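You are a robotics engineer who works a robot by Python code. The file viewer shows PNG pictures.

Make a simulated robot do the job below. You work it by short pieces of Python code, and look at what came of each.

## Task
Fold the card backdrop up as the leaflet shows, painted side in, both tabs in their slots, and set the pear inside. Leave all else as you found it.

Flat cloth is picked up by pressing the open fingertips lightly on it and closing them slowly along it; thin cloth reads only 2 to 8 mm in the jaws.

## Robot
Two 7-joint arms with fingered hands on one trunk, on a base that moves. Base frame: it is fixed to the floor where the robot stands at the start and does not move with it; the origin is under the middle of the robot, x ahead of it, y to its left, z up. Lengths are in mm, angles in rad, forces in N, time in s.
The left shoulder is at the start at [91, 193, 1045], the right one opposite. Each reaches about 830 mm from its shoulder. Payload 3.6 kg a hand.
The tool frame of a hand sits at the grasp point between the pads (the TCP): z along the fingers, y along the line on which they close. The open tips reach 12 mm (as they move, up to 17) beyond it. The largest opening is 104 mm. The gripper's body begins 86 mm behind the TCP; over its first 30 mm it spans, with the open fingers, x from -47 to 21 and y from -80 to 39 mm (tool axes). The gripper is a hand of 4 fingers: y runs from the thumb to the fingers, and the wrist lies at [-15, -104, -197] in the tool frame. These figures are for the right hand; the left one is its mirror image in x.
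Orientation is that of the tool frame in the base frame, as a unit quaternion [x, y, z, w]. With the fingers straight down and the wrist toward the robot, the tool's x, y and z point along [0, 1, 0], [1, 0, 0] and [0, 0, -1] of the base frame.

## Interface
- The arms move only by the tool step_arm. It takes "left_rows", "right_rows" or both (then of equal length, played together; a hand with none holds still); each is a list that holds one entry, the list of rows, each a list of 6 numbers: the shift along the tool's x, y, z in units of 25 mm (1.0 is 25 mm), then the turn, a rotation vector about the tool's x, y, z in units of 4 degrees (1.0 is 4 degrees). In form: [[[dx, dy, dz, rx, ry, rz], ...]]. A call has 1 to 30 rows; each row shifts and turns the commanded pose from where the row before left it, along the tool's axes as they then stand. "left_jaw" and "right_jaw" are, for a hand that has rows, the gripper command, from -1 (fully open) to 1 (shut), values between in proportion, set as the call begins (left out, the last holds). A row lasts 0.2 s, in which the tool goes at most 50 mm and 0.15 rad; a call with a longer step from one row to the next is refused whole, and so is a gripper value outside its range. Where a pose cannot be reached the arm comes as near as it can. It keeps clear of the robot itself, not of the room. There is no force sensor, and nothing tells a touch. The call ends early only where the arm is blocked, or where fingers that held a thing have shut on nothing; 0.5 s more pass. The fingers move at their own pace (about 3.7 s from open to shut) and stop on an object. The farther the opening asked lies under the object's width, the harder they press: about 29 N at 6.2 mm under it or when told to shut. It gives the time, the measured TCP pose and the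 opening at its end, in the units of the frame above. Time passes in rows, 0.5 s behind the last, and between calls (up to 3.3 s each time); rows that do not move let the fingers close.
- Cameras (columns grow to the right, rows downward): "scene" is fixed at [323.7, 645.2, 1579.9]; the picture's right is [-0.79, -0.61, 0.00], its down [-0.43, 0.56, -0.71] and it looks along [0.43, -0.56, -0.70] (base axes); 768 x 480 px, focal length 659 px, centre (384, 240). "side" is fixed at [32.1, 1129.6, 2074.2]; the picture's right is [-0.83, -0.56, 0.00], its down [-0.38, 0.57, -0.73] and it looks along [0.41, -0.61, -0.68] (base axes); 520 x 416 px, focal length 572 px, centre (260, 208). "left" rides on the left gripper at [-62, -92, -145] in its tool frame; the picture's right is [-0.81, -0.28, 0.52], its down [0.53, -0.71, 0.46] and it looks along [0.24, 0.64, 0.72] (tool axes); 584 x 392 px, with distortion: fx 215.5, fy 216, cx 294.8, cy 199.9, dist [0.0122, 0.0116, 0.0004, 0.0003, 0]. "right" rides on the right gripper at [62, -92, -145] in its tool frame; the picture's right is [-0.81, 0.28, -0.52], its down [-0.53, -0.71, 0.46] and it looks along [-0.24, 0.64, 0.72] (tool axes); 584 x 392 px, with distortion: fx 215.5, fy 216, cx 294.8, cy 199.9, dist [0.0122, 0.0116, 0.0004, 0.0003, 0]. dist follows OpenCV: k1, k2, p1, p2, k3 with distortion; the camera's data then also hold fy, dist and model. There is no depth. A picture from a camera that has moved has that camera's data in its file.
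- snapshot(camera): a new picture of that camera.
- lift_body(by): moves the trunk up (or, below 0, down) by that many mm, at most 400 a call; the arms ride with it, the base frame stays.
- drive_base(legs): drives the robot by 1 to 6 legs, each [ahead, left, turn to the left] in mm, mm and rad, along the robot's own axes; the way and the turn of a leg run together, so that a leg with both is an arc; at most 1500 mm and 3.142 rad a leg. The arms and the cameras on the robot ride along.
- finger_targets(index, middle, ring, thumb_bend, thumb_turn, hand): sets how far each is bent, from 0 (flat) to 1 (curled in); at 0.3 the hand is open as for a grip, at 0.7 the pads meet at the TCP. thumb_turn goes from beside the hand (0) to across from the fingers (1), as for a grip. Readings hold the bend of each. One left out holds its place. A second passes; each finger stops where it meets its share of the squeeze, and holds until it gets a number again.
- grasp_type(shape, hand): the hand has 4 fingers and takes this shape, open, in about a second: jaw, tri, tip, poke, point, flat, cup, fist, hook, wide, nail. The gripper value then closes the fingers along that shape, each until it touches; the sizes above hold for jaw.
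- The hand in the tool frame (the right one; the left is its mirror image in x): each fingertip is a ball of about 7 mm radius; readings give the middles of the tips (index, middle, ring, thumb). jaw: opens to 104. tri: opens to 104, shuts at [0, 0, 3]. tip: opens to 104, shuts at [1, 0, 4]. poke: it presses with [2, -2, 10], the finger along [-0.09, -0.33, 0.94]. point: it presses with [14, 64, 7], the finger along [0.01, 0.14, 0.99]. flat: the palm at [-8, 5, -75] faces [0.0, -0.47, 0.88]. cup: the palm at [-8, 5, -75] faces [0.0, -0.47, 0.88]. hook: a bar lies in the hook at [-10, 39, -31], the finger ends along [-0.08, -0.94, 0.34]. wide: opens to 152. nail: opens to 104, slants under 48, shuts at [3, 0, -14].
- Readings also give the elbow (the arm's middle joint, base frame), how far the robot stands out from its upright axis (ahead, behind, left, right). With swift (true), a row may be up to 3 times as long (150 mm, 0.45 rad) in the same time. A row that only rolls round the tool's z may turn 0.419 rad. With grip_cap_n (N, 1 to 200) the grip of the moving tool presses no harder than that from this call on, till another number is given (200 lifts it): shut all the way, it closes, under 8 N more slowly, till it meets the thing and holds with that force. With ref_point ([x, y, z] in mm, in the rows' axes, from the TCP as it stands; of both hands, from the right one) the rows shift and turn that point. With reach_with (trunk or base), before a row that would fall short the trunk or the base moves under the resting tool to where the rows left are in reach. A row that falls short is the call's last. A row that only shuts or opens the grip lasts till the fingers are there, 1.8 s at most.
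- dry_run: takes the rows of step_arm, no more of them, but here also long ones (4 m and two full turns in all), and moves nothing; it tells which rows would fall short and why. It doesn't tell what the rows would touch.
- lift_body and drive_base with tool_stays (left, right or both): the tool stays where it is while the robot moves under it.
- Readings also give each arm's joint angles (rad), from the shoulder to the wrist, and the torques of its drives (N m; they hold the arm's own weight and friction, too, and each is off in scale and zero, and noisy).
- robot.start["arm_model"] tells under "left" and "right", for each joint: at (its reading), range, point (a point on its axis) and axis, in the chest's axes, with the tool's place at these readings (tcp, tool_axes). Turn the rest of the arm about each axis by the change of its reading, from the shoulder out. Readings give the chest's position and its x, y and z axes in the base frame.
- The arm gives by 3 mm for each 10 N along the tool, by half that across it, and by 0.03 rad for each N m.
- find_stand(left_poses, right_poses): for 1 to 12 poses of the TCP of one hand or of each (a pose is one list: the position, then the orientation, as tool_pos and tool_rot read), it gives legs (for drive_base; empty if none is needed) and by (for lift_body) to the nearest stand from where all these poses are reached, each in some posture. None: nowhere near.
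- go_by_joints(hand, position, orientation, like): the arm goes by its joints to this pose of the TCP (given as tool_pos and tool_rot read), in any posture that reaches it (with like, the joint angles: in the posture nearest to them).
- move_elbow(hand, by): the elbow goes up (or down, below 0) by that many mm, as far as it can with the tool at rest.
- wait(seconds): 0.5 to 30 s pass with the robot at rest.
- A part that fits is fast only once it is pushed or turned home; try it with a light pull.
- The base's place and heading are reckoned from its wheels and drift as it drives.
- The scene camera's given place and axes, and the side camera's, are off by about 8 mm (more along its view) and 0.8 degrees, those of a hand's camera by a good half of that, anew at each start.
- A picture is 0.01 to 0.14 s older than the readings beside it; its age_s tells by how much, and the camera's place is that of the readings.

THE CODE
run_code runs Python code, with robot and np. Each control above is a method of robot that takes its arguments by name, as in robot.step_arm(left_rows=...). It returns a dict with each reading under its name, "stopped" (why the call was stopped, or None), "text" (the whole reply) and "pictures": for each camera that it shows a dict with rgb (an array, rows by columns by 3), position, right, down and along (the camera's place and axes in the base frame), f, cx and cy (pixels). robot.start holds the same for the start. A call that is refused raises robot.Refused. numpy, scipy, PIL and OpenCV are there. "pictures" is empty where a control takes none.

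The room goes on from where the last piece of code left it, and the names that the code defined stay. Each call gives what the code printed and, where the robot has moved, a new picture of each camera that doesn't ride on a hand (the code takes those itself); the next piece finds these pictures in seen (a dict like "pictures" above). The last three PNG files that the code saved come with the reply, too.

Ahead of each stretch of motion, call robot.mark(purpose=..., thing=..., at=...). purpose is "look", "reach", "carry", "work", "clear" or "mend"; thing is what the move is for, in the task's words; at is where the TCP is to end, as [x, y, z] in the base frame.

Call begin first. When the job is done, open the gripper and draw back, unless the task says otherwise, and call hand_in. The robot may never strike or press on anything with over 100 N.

Request:
begin()

```text
The code runs in /workdir/runs/start0.
t: 0.0
left_tool_pos: [524.4, 202.0, 996.8]
left_tool_rot: [0.707, 0.707, -0.001, 0.0]
left_finger_gap: 103.8
left_shape: jaw
left_bend: [0.3, 0.3, 0.3, 0.3, 0.97]
left_fingertips: [[-5.2, 57.8, 3.1], [11.0, 59.2, 4.3], [27.9, 59.6, -0.2], [0.5, -59.0, 2.2]]
left_joint angles: [1.845, 0.75, -0.559, 2.049, 1.026, -2.011, 0.815]
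left_joint torques: [13.0, 1.05, 5.28, -0.17, -0.48, 0.5, -0.04]
left_elbow: [324.2, 396.1, 985.1]
right_tool_pos: [424.1, -175.1, 999.5]
right_tool_rot: [0.707, 0.707, 0.0, 0.0]
right_finger_gap: 103.8
right_shape: jaw
right_bend: [0.3, 0.3, 0.3, 0.3, 0.97]
right_fingertips: [[5.4, 58.4, 3.3], [-11.1, 59.2, 4.3], [-28.0, 59.0, -0.3], [-0.3, -59.6, 2.0]]
right_joint angles: [2.028, 0.916, -0.71, 2.398, -1.782, 2.011, -1.913]
right_joint torques: [10.67, 1.01, 4.62, -1.79, -0.62, -0.31, -0.09]
right_elbow: [296.3, -427.4, 1032.8]
trunk travel left (down, up): [-273.0, 263.0]
robot x, y, heading: [-0.9, -1.4, -0.003]
stands out: [600.0, 289.0, 472.0, 502.0]
chest position: [75.3, 0.1, 1056.2]
chest axes: [[0.813, 0.0, -0.5822], [0.0, 1.0, 0.0], [0.5822, 0.0, 0.813]]
at 0 s; pictures: scene, side
```

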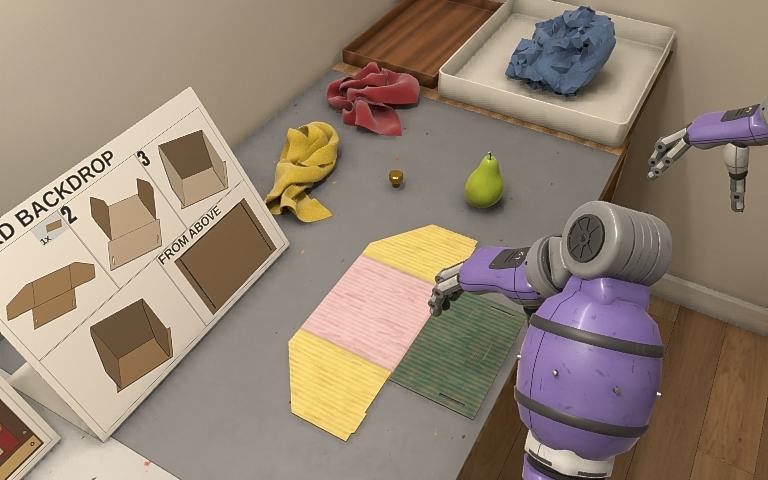

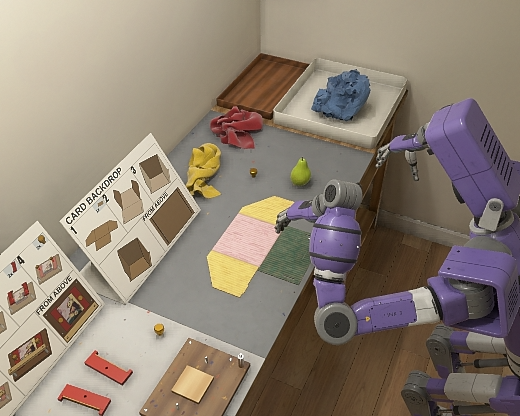

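```python
from PIL import Image
import cv2
print(robot.start.keys())
print(robot.start['arm_model'])
P={}
for c in ['scene','side','left','right']:
    r=robot.snapshot(camera=c)
    P[c]=r['pictures'][c]
    print(c,{k:v for k,v in P[c].items() if k!='rgb'})
def crop(p,box,s,name):
    im=Image.fromarray(np.asarray(p['rgb']).astype(np.uint8)).crop(box)
    im=im.resize((int(im.width*s),int(im.height*s)),Image.LANCZOS); im.save(name)
crop(P['scene'],(0,80,300,450),3.5,'a.png')
crop(P['left'],(0,0,584,392),2,'b.png')
crop(P['right'],(0,0,584,392),2,'c.png')
```

```text
dict_keys(['stopped', 'text', 't', 'left_tool_pos', 'left_tool_rot', 'left_finger_gap', 'left_shape', 'left_bend', 'left_fingertips', 'left_joint angles', 'left_joint torques', 'left_elbow', 'right_tool_pos', 'right_tool_rot', 'right_finger_gap', 'right_shape', 'right_bend', 'right_fingertips', 'right_joint angles', 'right_joint torques', 'right_elbow', 'trunk travel left (down, up)', 'robot x, y, heading', 'stands out', 'chest position', 'chest axes', 'pictures', 'arm_model'])
{'left': {'at': [1.84516, 0.75067, -0.55816, 2.04989, 1.02573, -2.0101, 0.81437], 'range': [[-1.15192, 2.96706], [-0.40143, 2.56563], [-2.56563, 2.56563], [0.03491, 2.51327], [-2.86234, 2.86234], [-2.00713, 2.00713], [-3.00197, 3.00197]], 'point': [[20.0, 124.6, 0.0], [20.0, 192.6, 0.0], [85.9, 256.4, 18.5], [243.1, 394.1, 88.5], [242.6, 345.9, 172.3], [199.6, 217.0, 313.3], [252.0, 217.0, 296.8]], 'axis': [[0.0, -1.0, 0.0], [-0.2709, 0.0, 0.9626], [-0.7039, -0.6821, -0.1981], [0.7004, -0.6203, -0.3531], [0.2198, 0.6581, -0.7201], [-0.2175, -0.6865, -0.6938], [-0.9542, -0.0001, 0.2992]], 'slides': [False, False, False, False, False, False, False], 'tcp': [399.3, 202.0, 213.7], 'tool_axes': [[-0.0001, 1.0, -0.0002], [0.8132, 0.0002,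 0.582], [0.582, -0.0001, -0.8132]]}, 'right': {'at': [2.02842, 0.9156, -0.71017, 2.39861, -1.78111, 2.00992, -1.91236], 'range': [[-1.15192, 2.96706], [-0.40143, 2.56563], [-2.56563, 2.56563], [0.03491, 2.51327], [-2.86234, 2.86234], [-2.00713, 2.00713], [-3.00197, 3.00197]], 'point': [[20.0, -124.6, 0.0], [20.0, -192.6, 0.0], [71.2, -266.8, 25.2], [194.3, -428.4, 110.5], [178.8, -356.9, 173.7], [117.0, -190.0, 255.3], [169.5, -189.9, 238.8]], 'axis': [[0.0, -1.0, 0.0], [0.4419, 0.0, -0.8971], [0.5466, -0.7929, 0.2692], [-0.8274, -0.462, 0.3192], [-0.3155, 0.8527, 0.4164], [-0.2816, 0.335, -0.8992], [0.9544, 0.0004, -0.2987]], 'slides': [False, False, False, False, False, False, False], 'tcp': [316.8, -174.9, 155.7], 'tool_axes': [[-0.0004, 1.0, 0.0001], [0.8129, 0.0003, 0.5824], [0.5824, 0.0003, -0.8129]]}}
scene {'position': array([ 323.7,  645.2, 1579.9]), 'right': array([-0.791 , -0.6118,  0.    ]), 'down': array([-0.4306,  0.5568, -0.7103]), 'along': array([ 0.4346, -0.5619, -0.7039]), 'f': 659.4, 'cx': 384.0, 'cy': 240.0, 'age_s': 0.026}
side {'position': array([  32.1, 1129.6, 2074.2]), 'right': array([-0.8317, -0.5553,  0.    ]), 'down': array([-0.3778,  0.5658, -0.7329]), 'along': array([ 0.407 , -0.6095, -0.6803]), 'f': 571.5, 'cx': 260.0, 'cy': 208.0, 'age_s': 0.027}
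left {'position': array([ 433. ,  139.7, 1141.9]), 'right': array([-0.2739, -0.8113, -0.5166]), 'down': array([-0.713 ,  0.5318, -0.457 ]), 'along': array([ 0.6455,  0.2431, -0.7241]), 'f': 215.5, 'cx': 294.8, 'cy': 199.9, 'fy': 216.0, 'dist': array([0.0122, 0.0116, 0.0004, 0.0003, 0.    ]), 'model': 'radial', 'age_s': 0.04}
right {'position': array([ 332.4, -110.2, 1142.6]), 'right': array([ 0.2761, -0.8109,  0.516 ]), 'down': array([-0.7125, -0.533 , -0.4562]), 'along': array([ 0.645 , -0.2416, -0.725 ]), 'f': 215.5, 'cx': 294.8, 'cy': 199.9, 'fy': 216.0, 'dist': array([0.0122, 0.0116, 0.0004, 0.0003, 0.    ]), 'model': 'radial', 'age_s': 0.028}
at 0 s; pictures: a.png, b.png, c.png
```

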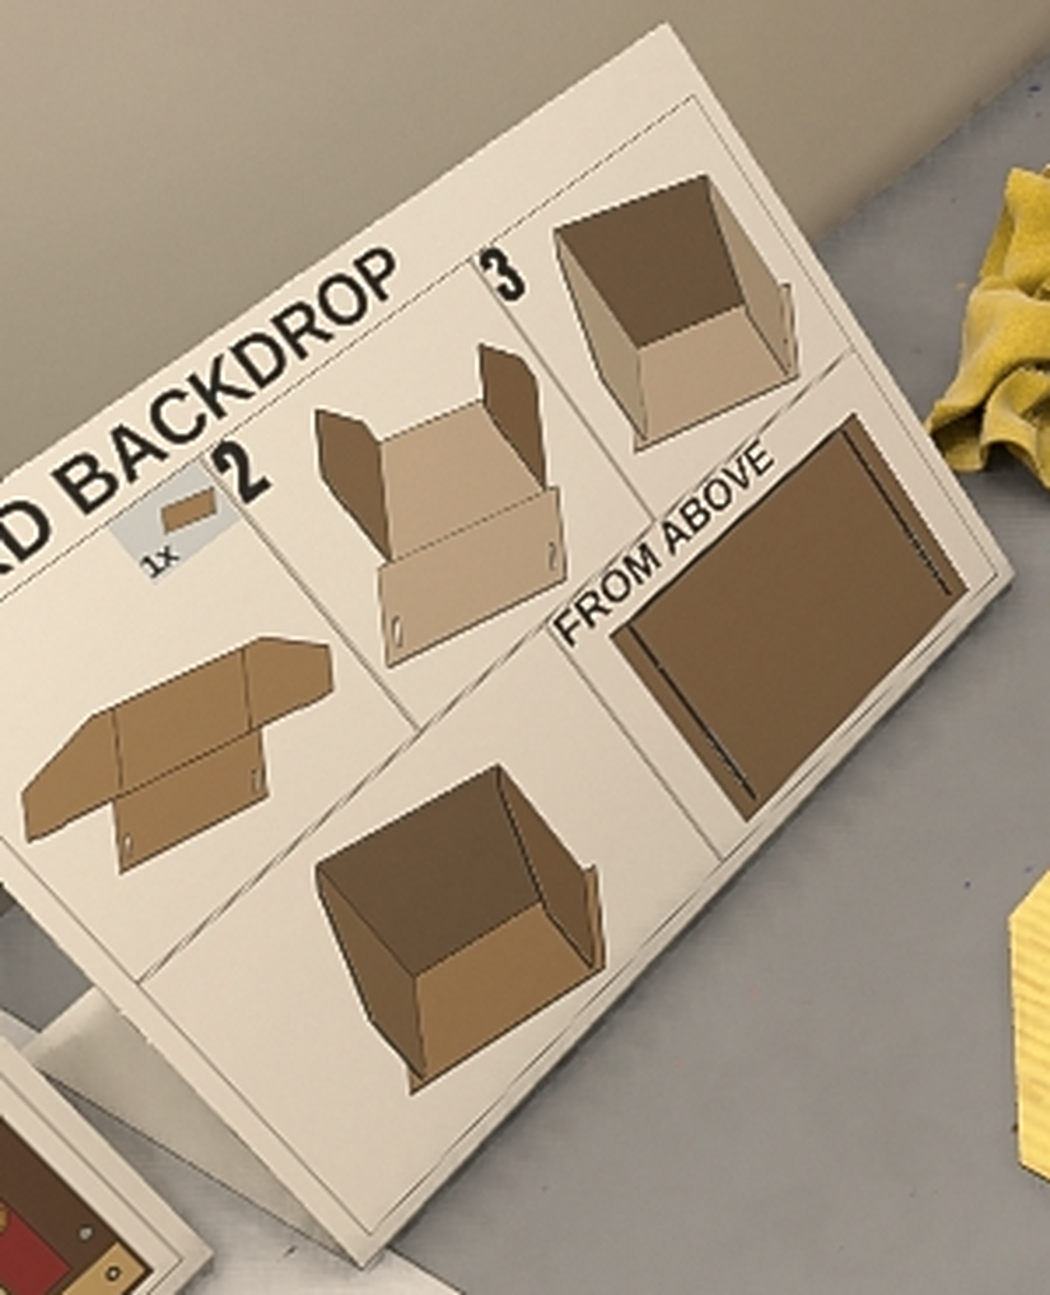

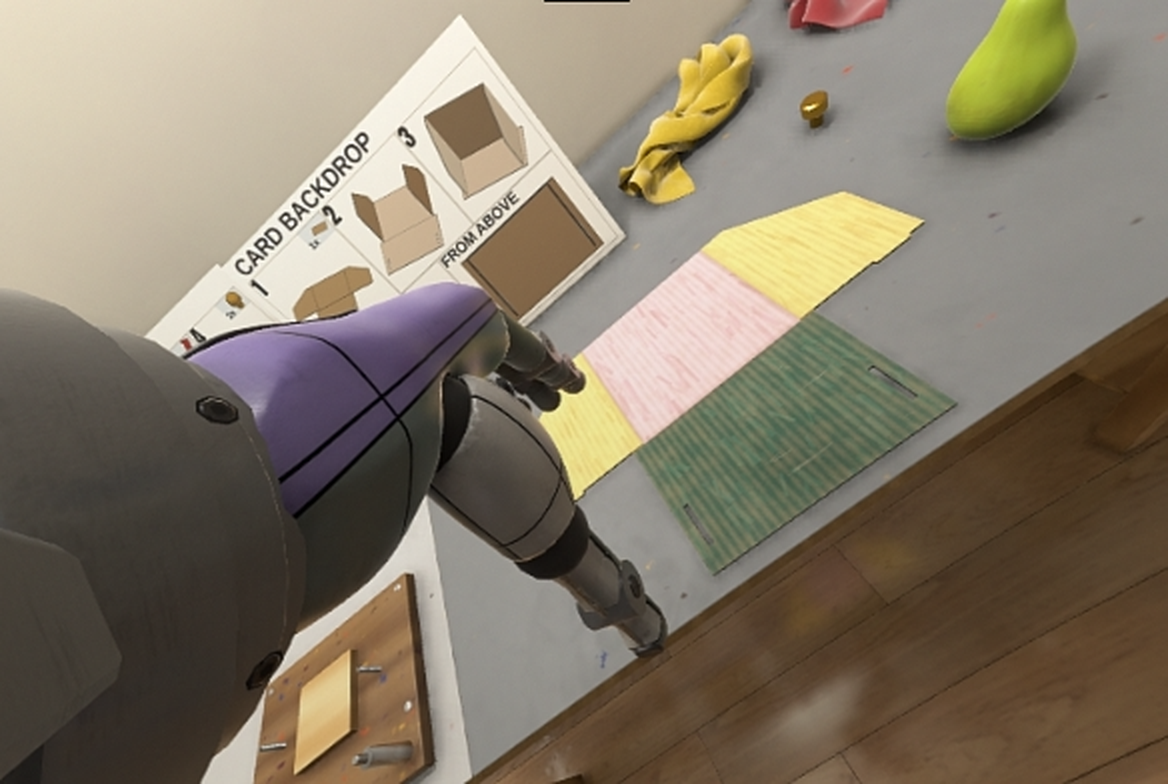

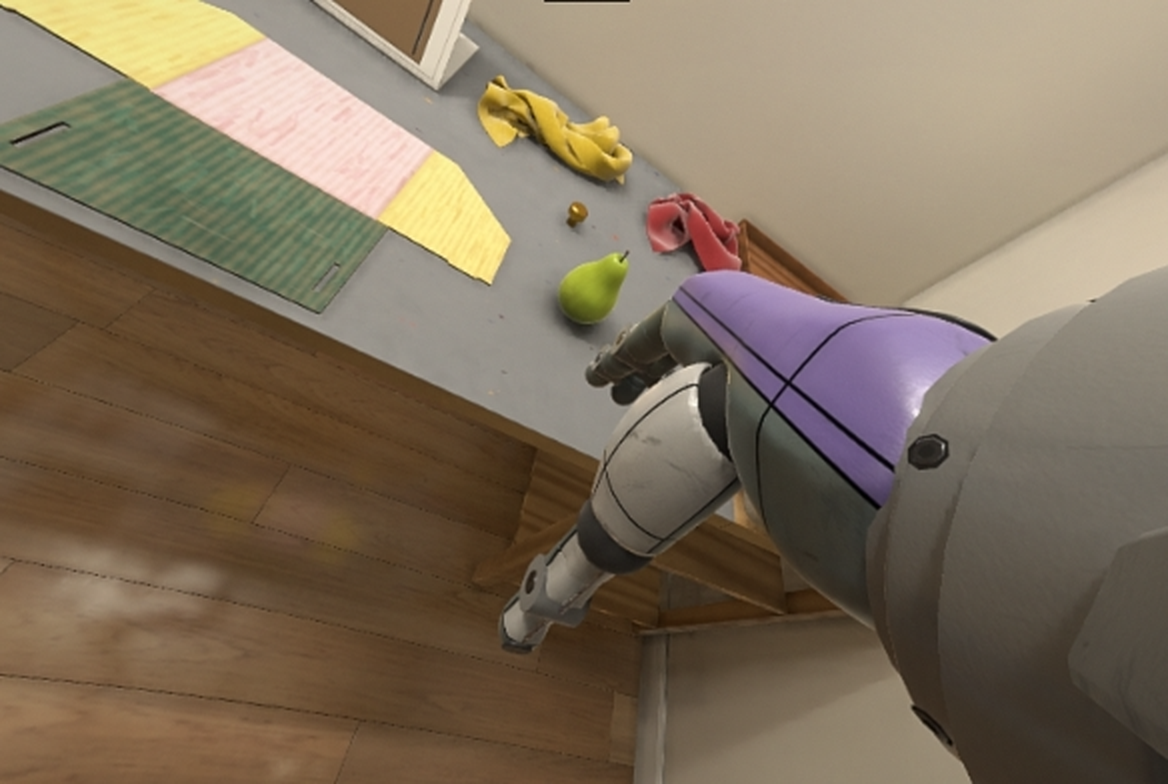

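```python
from PIL import ImageDraw
def cropg(p,box,s,name,step=20,pts=None):
    im=Image.fromarray(np.asarray(p['rgb']).astype(np.uint8)).crop(box)
    im=im.resize((int(im.width*s),int(im.height*s)),Image.BICUBIC)
    d=ImageDraw.Draw(im)
    for x in range((box[0]//step+1)*step,box[2],step):
        X=(x-box[0]+.5)*s; d.line([(X,0),(X,8)],fill=(0,0,255)); d.text((X+2,8),str(x),fill=(0,0,255))
    for y in range((box[1]//step+1)*step,box[3],step):
        Y=(y-box[1]+.5)*s; d.line([(0,Y),(8,Y)],fill=(0,0,255)); d.text((10,Y-4),str(y),fill=(0,0,255))
    if pts is not None:
        for q in pts:
            X=(q[0]-box[0]+.5)*s;Y=(q[1]-box[1]+.5)*s
            d.ellipse([X-2,Y-2,X+2,Y+2],outline=(255,0,0))
    im.save(name)
cropg(P['scene'],(280,210,540,450),5,'a.png')
cropg(P['left'],(260,80,500,300),5,'b.png')
cropg(P['right'],(0,0,280,170),5,'c.png')
```

```text
at 0 s; pictures: a.png, b.png, c.png
```

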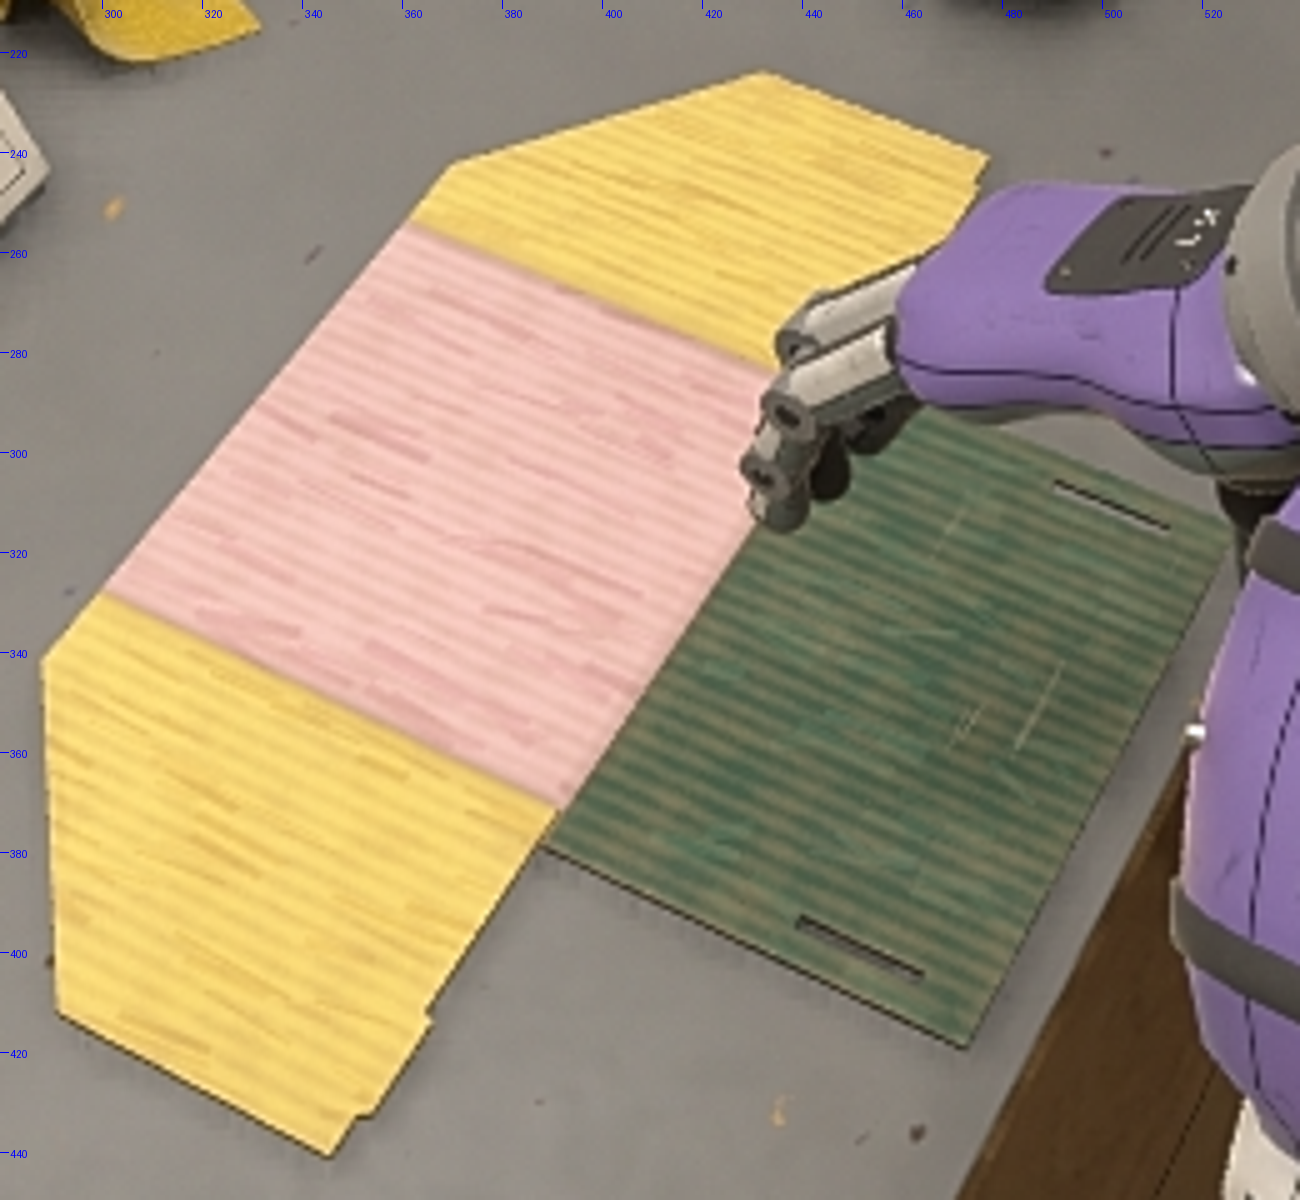

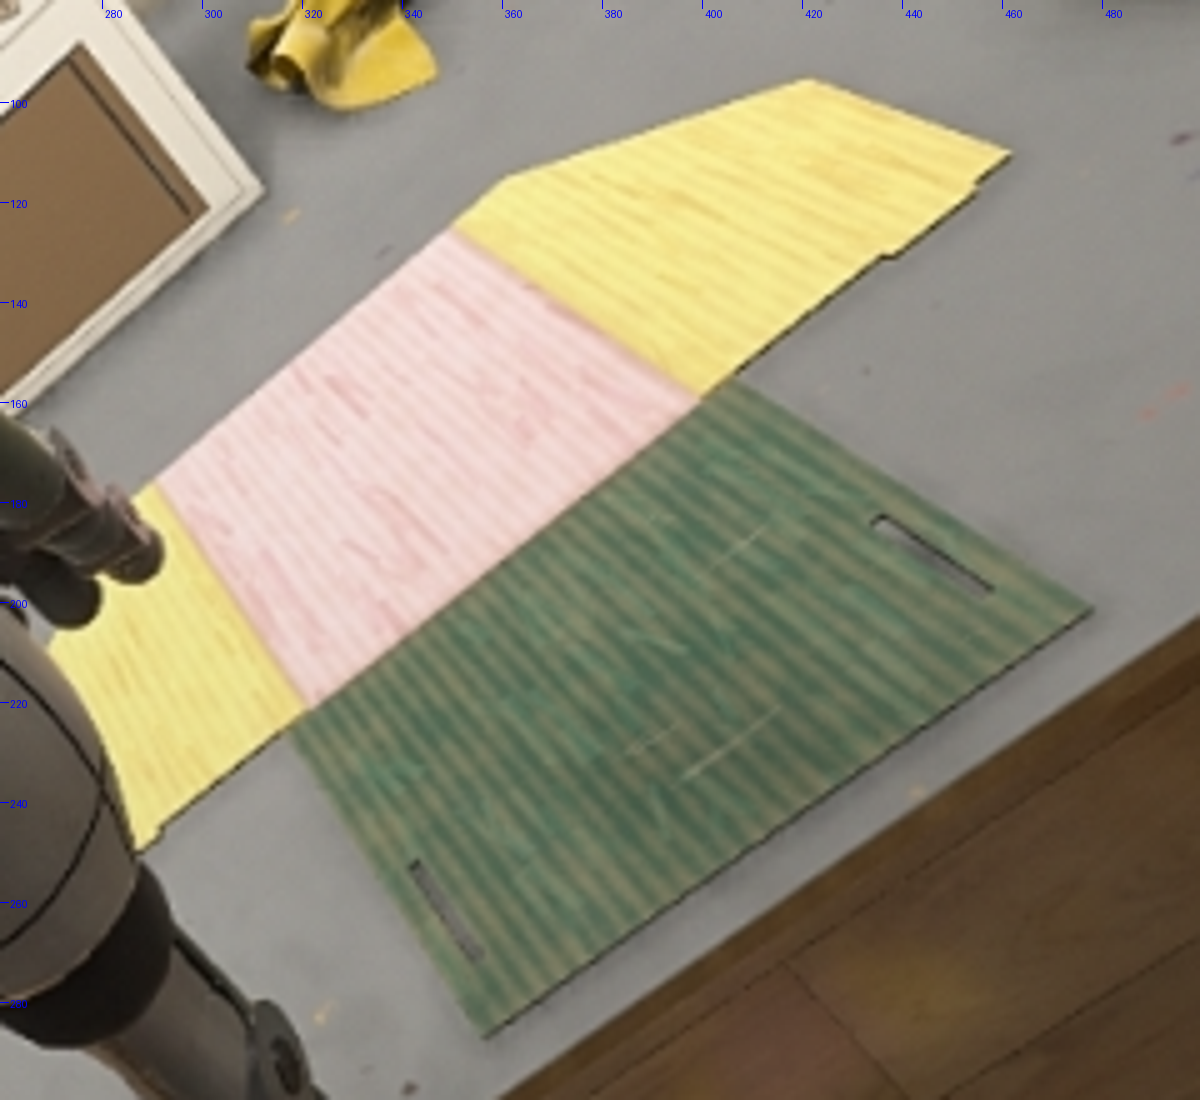

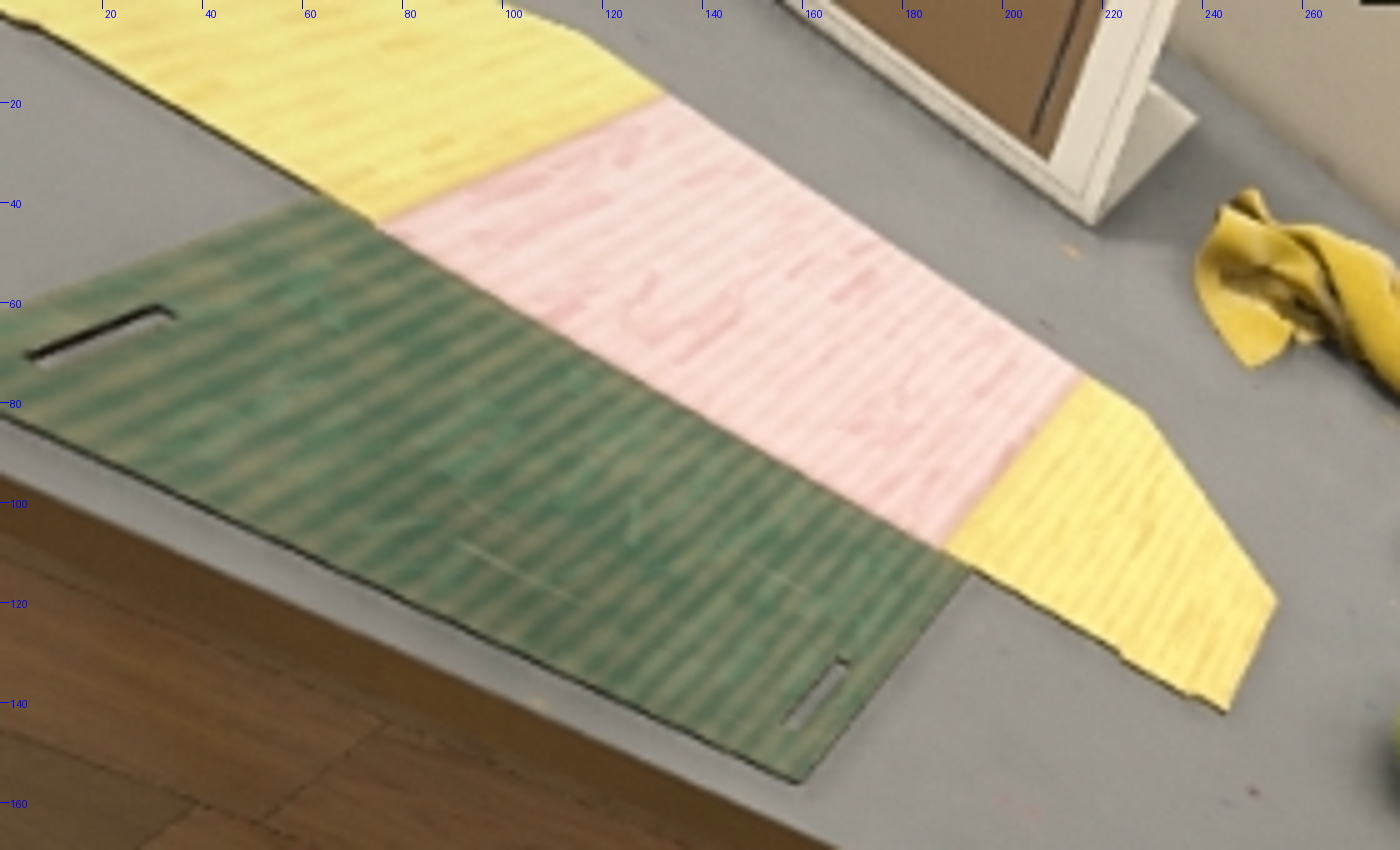

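```python
from scipy.spatial.transform import Rotation as Rot
from scipy.optimize import least_squares
def ray(p,u,v):
    if 'dist' in p:
        K=np.array([[p['f'],0,p['cx']],[0,p['fy'],p['cy']],[0,0,1]])
        x,y=cv2.undistortPoints(np.array([[[u,v]]],float),K,np.array(p['dist']))[0,0]
    else:
        x=(u-p['cx'])/p['f'];y=(v-p['cy'])/p['f']
    d=p['along']+x*p['right']+y*p['down']
    return np.array(p['position'],float),d/np.linalg.norm(d)
def proj(p,X):
    X=np.atleast_2d(np.array(X,float))-p['position']
    c=np.stack([X@p['right'],X@p['down'],X@p['along']],1)
    x=c[:,0]/c[:,2];y=c[:,1]/c[:,2]
    if 'dist' in p:
        k1,k2,p1,p2,k3=p['dist'];r2=x*x+y*y;f=1+k1*r2+k2*r2*r2
        x,y=x*f+2*p1*x*y+p2*(r2+2*x*x),y*f+p1*(r2+2*y*y)+2*p2*x*y
    return np.stack([p['cx']+p['f']*x,p['cy']+p.get('fy',p['f'])*y],1)
def tri(obs):
    A=np.zeros((3,3));b=np.zeros(3);rs=[ray(p,*uv) for p,uv in obs]
    for o,d in rs:
        M=np.eye(3)-np.outer(d,d);A+=M;b+=M@o
    X=np.linalg.solve(A,b)
    return X,[round(float(np.linalg.norm(np.cross(X-o,d))),1) for o,d in rs]
def onz(p,u,v,z):
    o,d=ray(p,u,v);return o+d*(z-o[2])/d[2]
np.set_printoptions(precision=1,suppress=True)
S=lambda x,y:(280+x/5,210+y/5)
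L=lambda x,y:(260+x/5,80+y/5)
R_=lambda x,y:(x/5,y/5)
OBS={
'backTopR':dict(scene=S(410,220),left=L(452,227),right=R_(1086,374)),
'backTopL':dict(scene=S(103,590),left=L(156,481),right=R_(668,94)),
'backBotL':dict(scene=S(560,808),left=L(312,708),right=R_(378,228)),
'backBotR':dict(left=L(702,399),right=R_(941,548)),
'wingR1':dict(scene=S(452,164),left=L(506,178),right=R_(1145,411)),
'wingR2':dict(scene=S(765,70),left=L(810,78),right=R_(1278,601)),
'wingR3':dict(scene=S(991,157),left=L(1012,151),right=R_(1227,711)),
'wingL1':dict(scene=S(42,661),right=R_(580,32)),
'floorFR':dict(left=L(1093,606),right=R_(799,781)),
'floorFL':dict(scene=S(966,1046),left=L(485,1035)),
'floorBL':dict(scene=S(540,843),left=L(287,732),right=R_(322,196)),
'slotRb':dict(scene=S(1054,484),left=L(877,518),right=R_(843,658)),
'slotRf':dict(scene=S(1168,530),left=L(989,594),right=R_(788,729)),
'slotLb':dict(scene=S(799,920),left=L(413,862),right=R_(168,310)),
'slotLf':dict(scene=S(922,979),left=L(479,962),right=R_(32,362)),
'spot1':dict(scene=S(1106,153),left=L(1181,138),right=R_(1253,791)),
'spot2':dict(scene=S(113,208),left=L(291,215),right=R_(1071,250)),
'spot3':dict(scene=S(918,1133),left=L(409,1088)),
'leafcorner':dict(scene=S(50,168),left=L(266,190),right=R_(1097,226)),
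}
for k,o in OBS.items():
    print(k,*tri([(P[c],uv) for c,uv in o.items()]))
cropg(P['side'],(190,140,330,310),6,'a.png')
cropg(P['scene'],(440,130,540,230),8,'b.png')
```

```text
backTopR [814.6  71.7 811.7] [8.1, 3.9, 4.2]
backTopL [792.2 242.6 809.9] [8.7, 5.3, 4.8]
backBotL [642.1 220.7 808.6] [9.5, 6.7, 4.1]
backBotR [669.1  47.6 813.6] [0.7, 0.7]
wingR1 [819.4  43.2 812.3] [8.1, 4.3, 3.9]
wingR2 [763.4 -56.1 812.4] [7.7, 4.8, 3.6]
wingR3 [682.2 -68.2 812.1] [9.4, 6.4, 3.7]
wingL1 [787.  275.2 810.2] [6.5, 6.5]
floorFR [547.5  17.3 813.1] [2.0, 2.0]
floorFL [516.2 212.7 796.3] [8.3, 8.3]
floorBL [639.3 233.3 808.8] [9.4, 6.5, 4.5]
slotRb [594.   39.2 811.6] [10.3, 6.8, 3.5]
slotRf [558.8  33.  809.7] [10.3, 7.3, 3.0]
slotLb [570.4 210.9 809.5] [10.4, 7.6, 4.0]
slotLf [534.2 206.2 808.8] [10.0, 7.2, 4.2]
spot1 [654.4 -95.4 809.5] [9.5, 6.6, 3.6]
spot2 [896.8 124.3 808.5] [8.0, 4.1, 4.1]
spot3 [512.7 241.4 795.1] [8.2, 8.2]
leafcorner [923.  126.3 812.3] [7.7, 2.8, 5.0]
at 0 s; pictures: a.png, b.png
```

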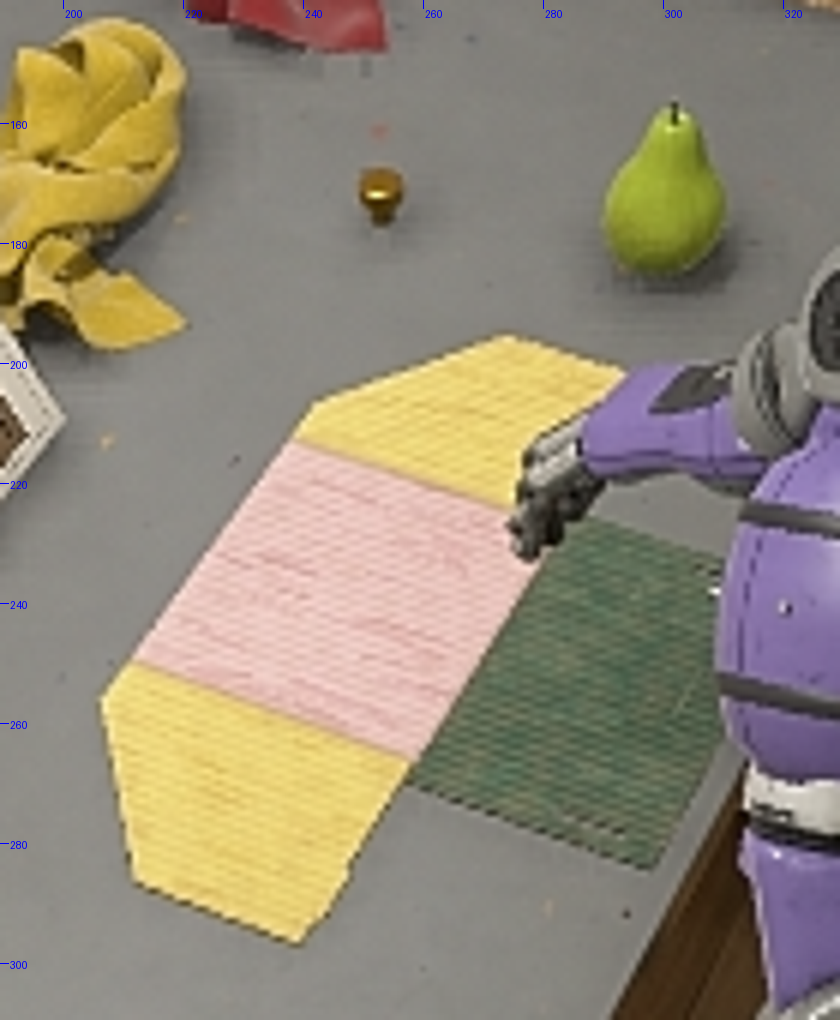

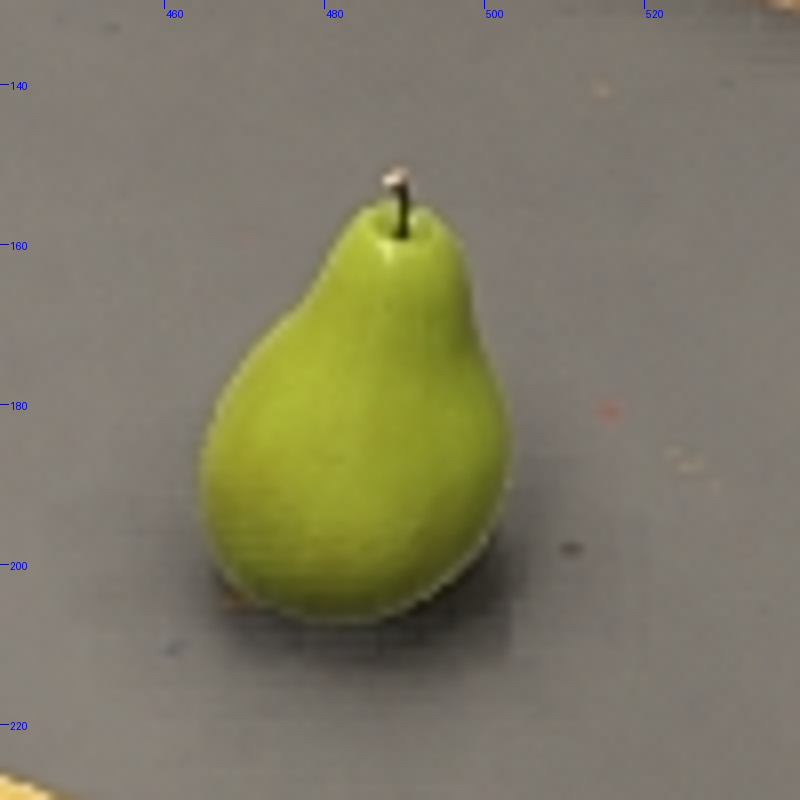

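```python
def pose(r,h):
    return np.array(r[h+'_tool_pos'],float),Rot.from_quat(r[h+'_tool_rot']).as_matrix()
def tips(r,h):
    p,R=pose(r,h);return p+np.array(r[h+'_fingertips'])@R.T
r0=robot.start
cropg(P['scene'],(630,90,768,230),8,'a.png',pts=proj(P['scene'],tips(r0,'right')))
cropg(P['left'],(230,150,360,340),6,'b.png',pts=proj(P['left'],tips(r0,'left')))
cropg(P['right'],(230,140,360,340),6,'c.png',pts=proj(P['right'],tips(r0,'right')))
print(proj(P['scene'],tips(r0,'left')))
print(proj(P['side'],tips(r0,'left')),proj(P['side'],tips(r0,'right')))
```

```text
[[443.3 287.1]
 [434.4 295.5]
 [426.  301.7]
 [528.9 338.8]]
[[282.6 229.1]
 [278.9 232.8]
 [275.4 235.3]
 [319.8 247.9]] [[376.  169.5]
 [378.1 166.7]
 [380.8 162.7]
 [414.  182.3]]
at 0 s; pictures: a.png, b.png, c.png
```

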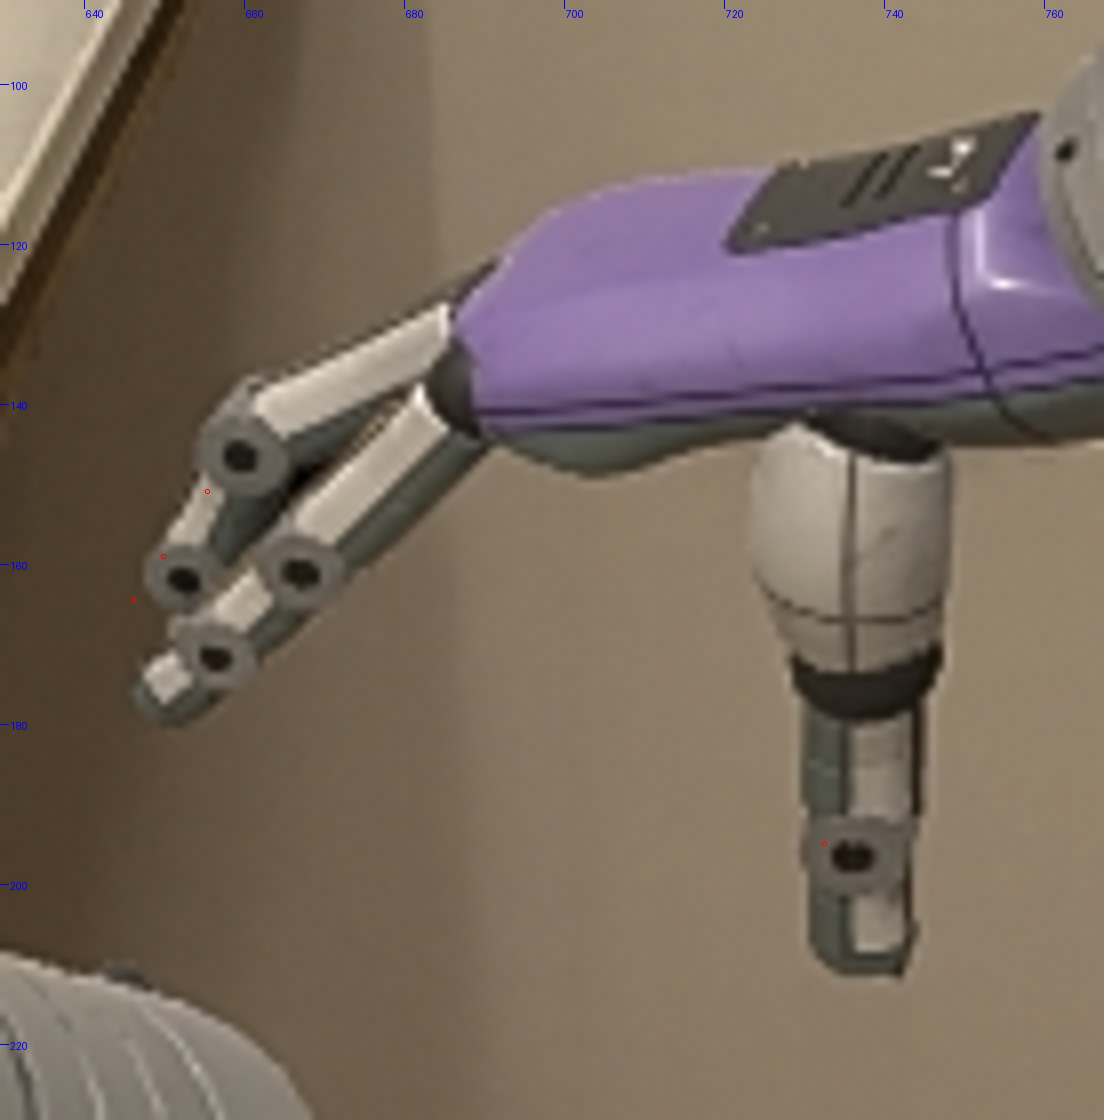

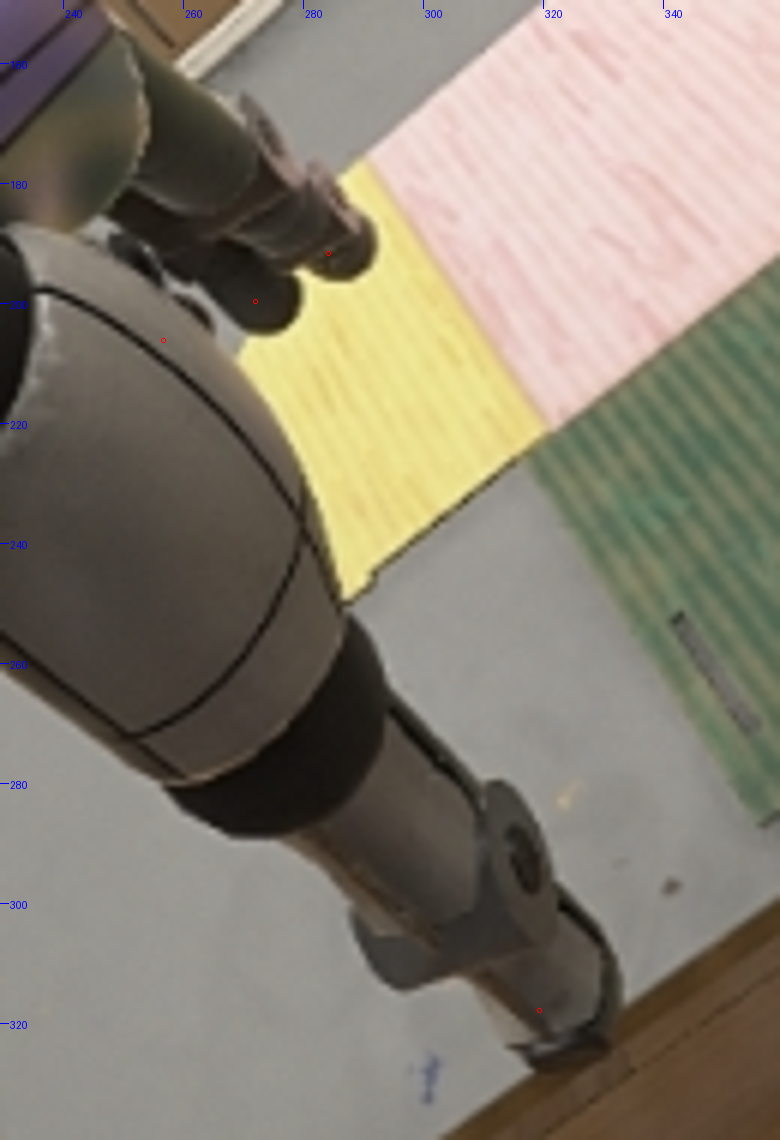

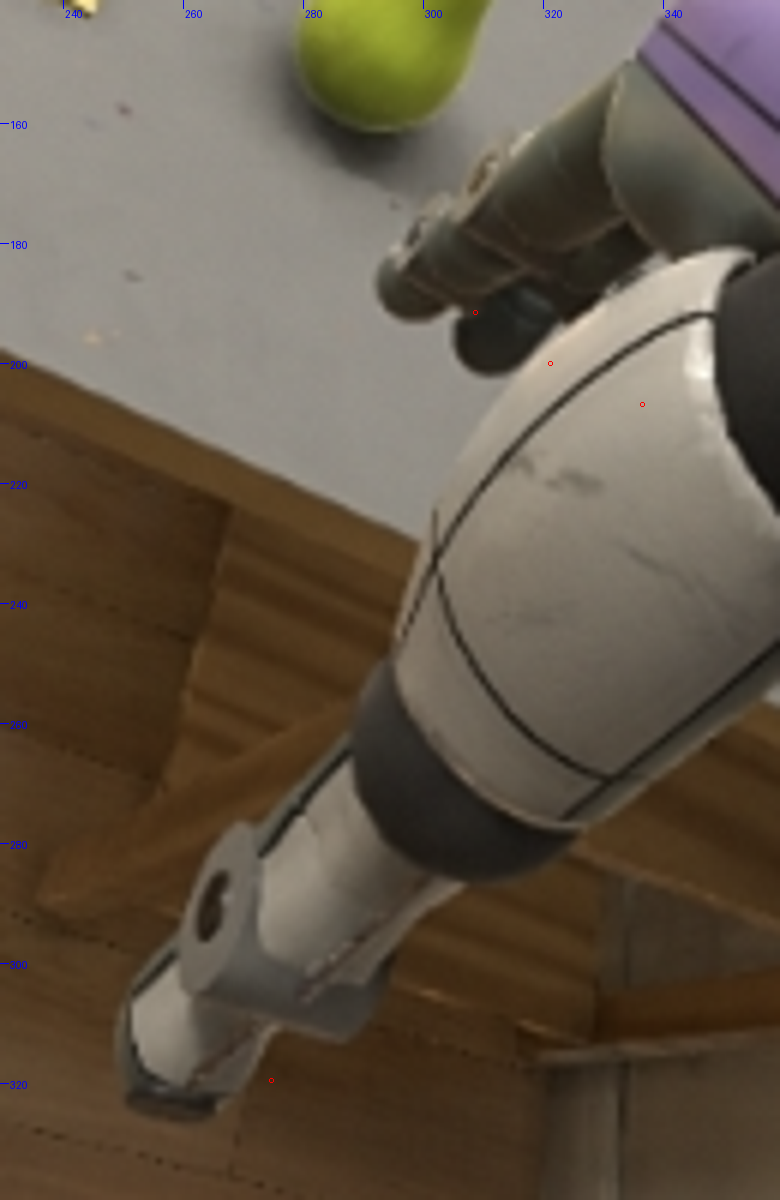

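```python
D=lambda x,y:(190+x/6,140+y/6)
for k,uv in dict(backTopR=D(293,437),backTopL=D(133,659),backBotL=D(413,763),wingR1=D(314,404),wingR2=D(506,335),wingL1=D(102,700),floorFL=D(654,868),spot2=D(107,440),spot3=D(626,913),leafcorner=D(66,417)).items(): OBS[k]['side']=uv
OBS['wingL2']=dict(scene=S(58,1011),side=D(134,880))
OBS['wingL3']=dict(scene=S(330,1156),side=D(301,943))
OBS['spot4']=dict(scene=S(779,1110),left=L(322,1013),side=D(549,907))
OBS['spot5']=dict(scene=S(313,255),left=L(384,251),side=D(236,460),right=R_(1046,323))
OBS['spot6']=dict(left=L(917,793),right=R_(538,704))
OBS['spot7']=dict(scene=(440+610/8,130+411/8),left=L(1165,400)) ; OBS.pop('spot7')
tl,tr=tips(r0,'left'),tips(r0,'right')
KN=[('scene',tr[0],(651.3,176.3)),('scene',tr[3],(737.1,206.3)),('scene',tl[2],S(780,503)),('scene',tl[1],S(824,474)),
('left',tl[0],(286.3,190.5)),('left',tl[1],(273.7,199.3)),('left',tl[3],(323.3,317.5)),
('right',tr[0],(299,187.5)),('right',tr[1],(312,196.3)),('right',tr[3],(259.7,315))]
cams=['scene','side','left','right']
def adj(p,d):
    q=dict(p);B=np.stack([p['right'],p['down'],p['along']],1)
    q['position']=p['position']+B@d[:3]
    B2=B@Rot.from_rotvec(d[3:]).as_matrix()
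    q['right'],q['down'],q['along']=B2.T
    return q
names=list(OBS)
def zof(k,zt): return zt if (k.startswith('spot')) else zt+2.5
def res(x):
    C={c:adj(P[c],x[6*i:6*i+6]) for i,c in enumerate(cams)}
    zt=x[24];XY=x[25:].reshape(-1,2);out=[]
    for k,xy in zip(names,XY):
        for c,uv in OBS[k].items():
            out+=list((proj(C[c],[*xy,zof(k,zt)])[0]-uv)/(0.4 if k!='leafcorner' else 2))
    for c,X,uv in KN: out+=list((proj(C[c],X)[0]-uv)/1.2)
    for i,c in enumerate(cams):
        s=1 if i<2 else .55
        out+=list(x[6*i:6*i+3]/(np.array([8,8,12])*s))+list(x[6*i+3:6*i+6]/(np.radians(.8)*s))
    return np.array(out)
x0=np.concatenate([np.zeros(24),[810],np.concatenate([onz(P[list(OBS[k])[0]],*list(OBS[k].values())[0],810)[:2] for k in names])])
sol=least_squares(res,x0,x_scale='jac')
x=sol.x;print(sol.cost,len(sol.fun),len(x))
cov=np.linalg.inv(sol.jac.T@sol.jac)
CAL={c:x[6*i:6*i+6] for i,c in enumerate(cams)}
for c in cams: print(c,CAL[c][:3],np.degrees(CAL[c][3:]).round(2).tolist())
print('zt',x[24],np.sqrt(cov[24,24]),np.sqrt(np.diag(cov))[25:27])
PT={k:xy for k,xy in zip(names,x[25:].reshape(-1,2))}
for k in names: print(k,PT[k])
print(sol.fun[-44:])
```

```text
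29.97182388801616 194 73
scene [-11.4  -4.   -7.7] [0.57, -0.08, -0.11]
side [-4.9  4.  -4.1] [-0.2, -0.12, 0.21]
left [-2.3 -0.1 -4.7] [0.18, 0.09, 0.08]
right [8.4 2.8 0.4] [-0.23, 0.33, -0.32]
zt 799.7960063530569 1.3377018779347203 [2.  1.1]
backTopR [835.7  64.9]
backTopL [809.7 242. ]
backBotL [653.9 219.2]
backBotR [680.1  41.9]
wingR1 [841.5  35.2]
wingR2 [784.  -68.5]
wingR3 [698.8 -80.9]
wingL1 [805.9 272.8]
floorFR [552.8  10.5]
floorFL [522.5 213. ]
floorBL [651.  232.2]
slotRb [606.   31.4]
slotRf [568.8  25.4]
slotLb [580.1 209.1]
slotLf [542.6 204.1]
spot1 [ 669.8 -109.2]
spot2 [920.  119.5]
spot3 [519.4 241.6]
leafcorner [948.  121.1]
wingL2 [721.6 354.8]
wingL3 [635.8 342.3]
spot4 [551.7 258.9]
spot5 [852.6  94.8]
spot6 [530.6  74.5]
[ 1.5 -1.1  1.6 -0.6  0.3  0.6 -0.2  0.3  0.1  1.8  0.6  1.1 -1.1 -2.
  0.3  0.3 -0.1  0.3  0.2 -0.5 -1.4 -0.5 -0.6  0.7 -0.1 -0.1 -0.6  0.5
 -0.3 -0.3 -0.1  0.3 -0.5 -0.  -0.7  0.4  0.2  0.2  1.9  0.6  0.1 -0.5
  0.7 -0.7]
at 0 s; pictures: none, as the robot has not moved
```

```python
def cal(p,c): return adj(p,CAL[c])
C0={c:cal(P[c],c) for c in cams}
ZT=x[24]
O=np.array([*(PT['backBotL']+PT['backBotR'])/2,ZT])
d=(PT['wingL3']-PT['wingR3']);ang=np.arctan2(d[1],d[0])-np.pi/2
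print(O,np.degrees(ang))
Rc=Rot.from_euler('z',ang).as_matrix()
def W(u,v,w=0): return O+Rc@np.array([u,v,w],float)
def toC(X): return (np.array(X)-O)@Rc
for k in names: print(k,toC([*PT[k],ZT]))
def rect(p,org,ex,ey,nx,ny,s):
    gx,gy=np.meshgrid((np.arange(int(nx*s))+.5)/s,(np.arange(int(ny*s))+.5)/s)
    X=org+gx.reshape(-1,1)*ex+gy.reshape(-1,1)*ey
    uv=(proj(p,X)-.5).astype(np.float32).reshape(*gx.shape,2)
    return cv2.remap(np.asarray(p['rgb']).astype(np.uint8),uv[...,0],uv[...,1],cv2.INTER_CUBIC)
def top(p,name,u0=-200,u1=320,v0=-400,v1=300,s=2,w=2.5,step=50):
    im=Image.fromarray(rect(p,W(u1,v1,w),-Rc[:,1],-Rc[:,0],v1-v0,u1-u0,s));d=ImageDraw.Draw(im)
    for v in range(int(np.ceil(v0/step))*step,v1,step):
        X=(v1-v)*s;d.line([(X,0),(X,8)],fill=(0,0,255));d.text((X+2,8),str(v),fill=(0,0,255))
    for u in range(int(np.ceil(u0/step))*step,u1,step):
        Y=(u1-u)*s;d.line([(0,Y),(8,Y)],fill=(0,0,255));d.text((10,Y-4),str(u),fill=(0,0,255))
    im.save(name)
top(C0['scene'],'a.png')
top(C0['left'],'b.png',-160,170,-230,230,3)
src=np.float32([[0,80]])+np.float32([[548,626],[853,350],[997,572],[722,862]])/3.5
H=cv2.getPerspectiveTransform(src-.5,np.float32([[700,600],[1200,600],[1200,1020],[700,1020]]))
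Image.fromarray(cv2.warpPerspective(np.asarray(P['scene']['rgb']).astype(np.uint8),H,(1300,1100),flags=cv2.INTER_CUBIC)).save('c.png')
```

```text
[667.  130.6 799.8] 8.477227904136518
backTopR [157.2 -89.9   0. ]
backTopL [157.6  89.2   0. ]
backBotL [ 0.1 89.6  0. ]
backBotR [ -0.1 -89.6   0. ]
wingR1 [ 158.5 -120.1    0. ]
wingR2 [  86.3 -214.1    0. ]
wingR3 [   0.3 -213.8    0. ]
wingL1 [158.3 120.2   0. ]
floorFR [-130.6 -102.     0. ]
floorFL [-130.8  102.8    0. ]
floorBL [ -0.8 102.9   0. ]
slotRb [-75.  -89.1   0. ]
slotRf [-112.7  -89.5    0. ]
slotLb [-74.4  90.5   0. ]
slotLf [-112.2   91.     0. ]
spot1 [ -32.6 -237.5    0. ]
spot2 [248.6 -48.2   0. ]
spot3 [-129.6  131.6    0. ]
leafcorner [276.5 -50.8   0. ]
wingL2 [ 87.1 213.8   0. ]
wingL3 [  0.3 214.1   0. ]
spot4 [-95.2 143.9   0. ]
spot5 [178.3 -62.7   0. ]
spot6 [-143.2  -35.3    0. ]
at 0 s; pictures: a.png, b.png, c.png
```

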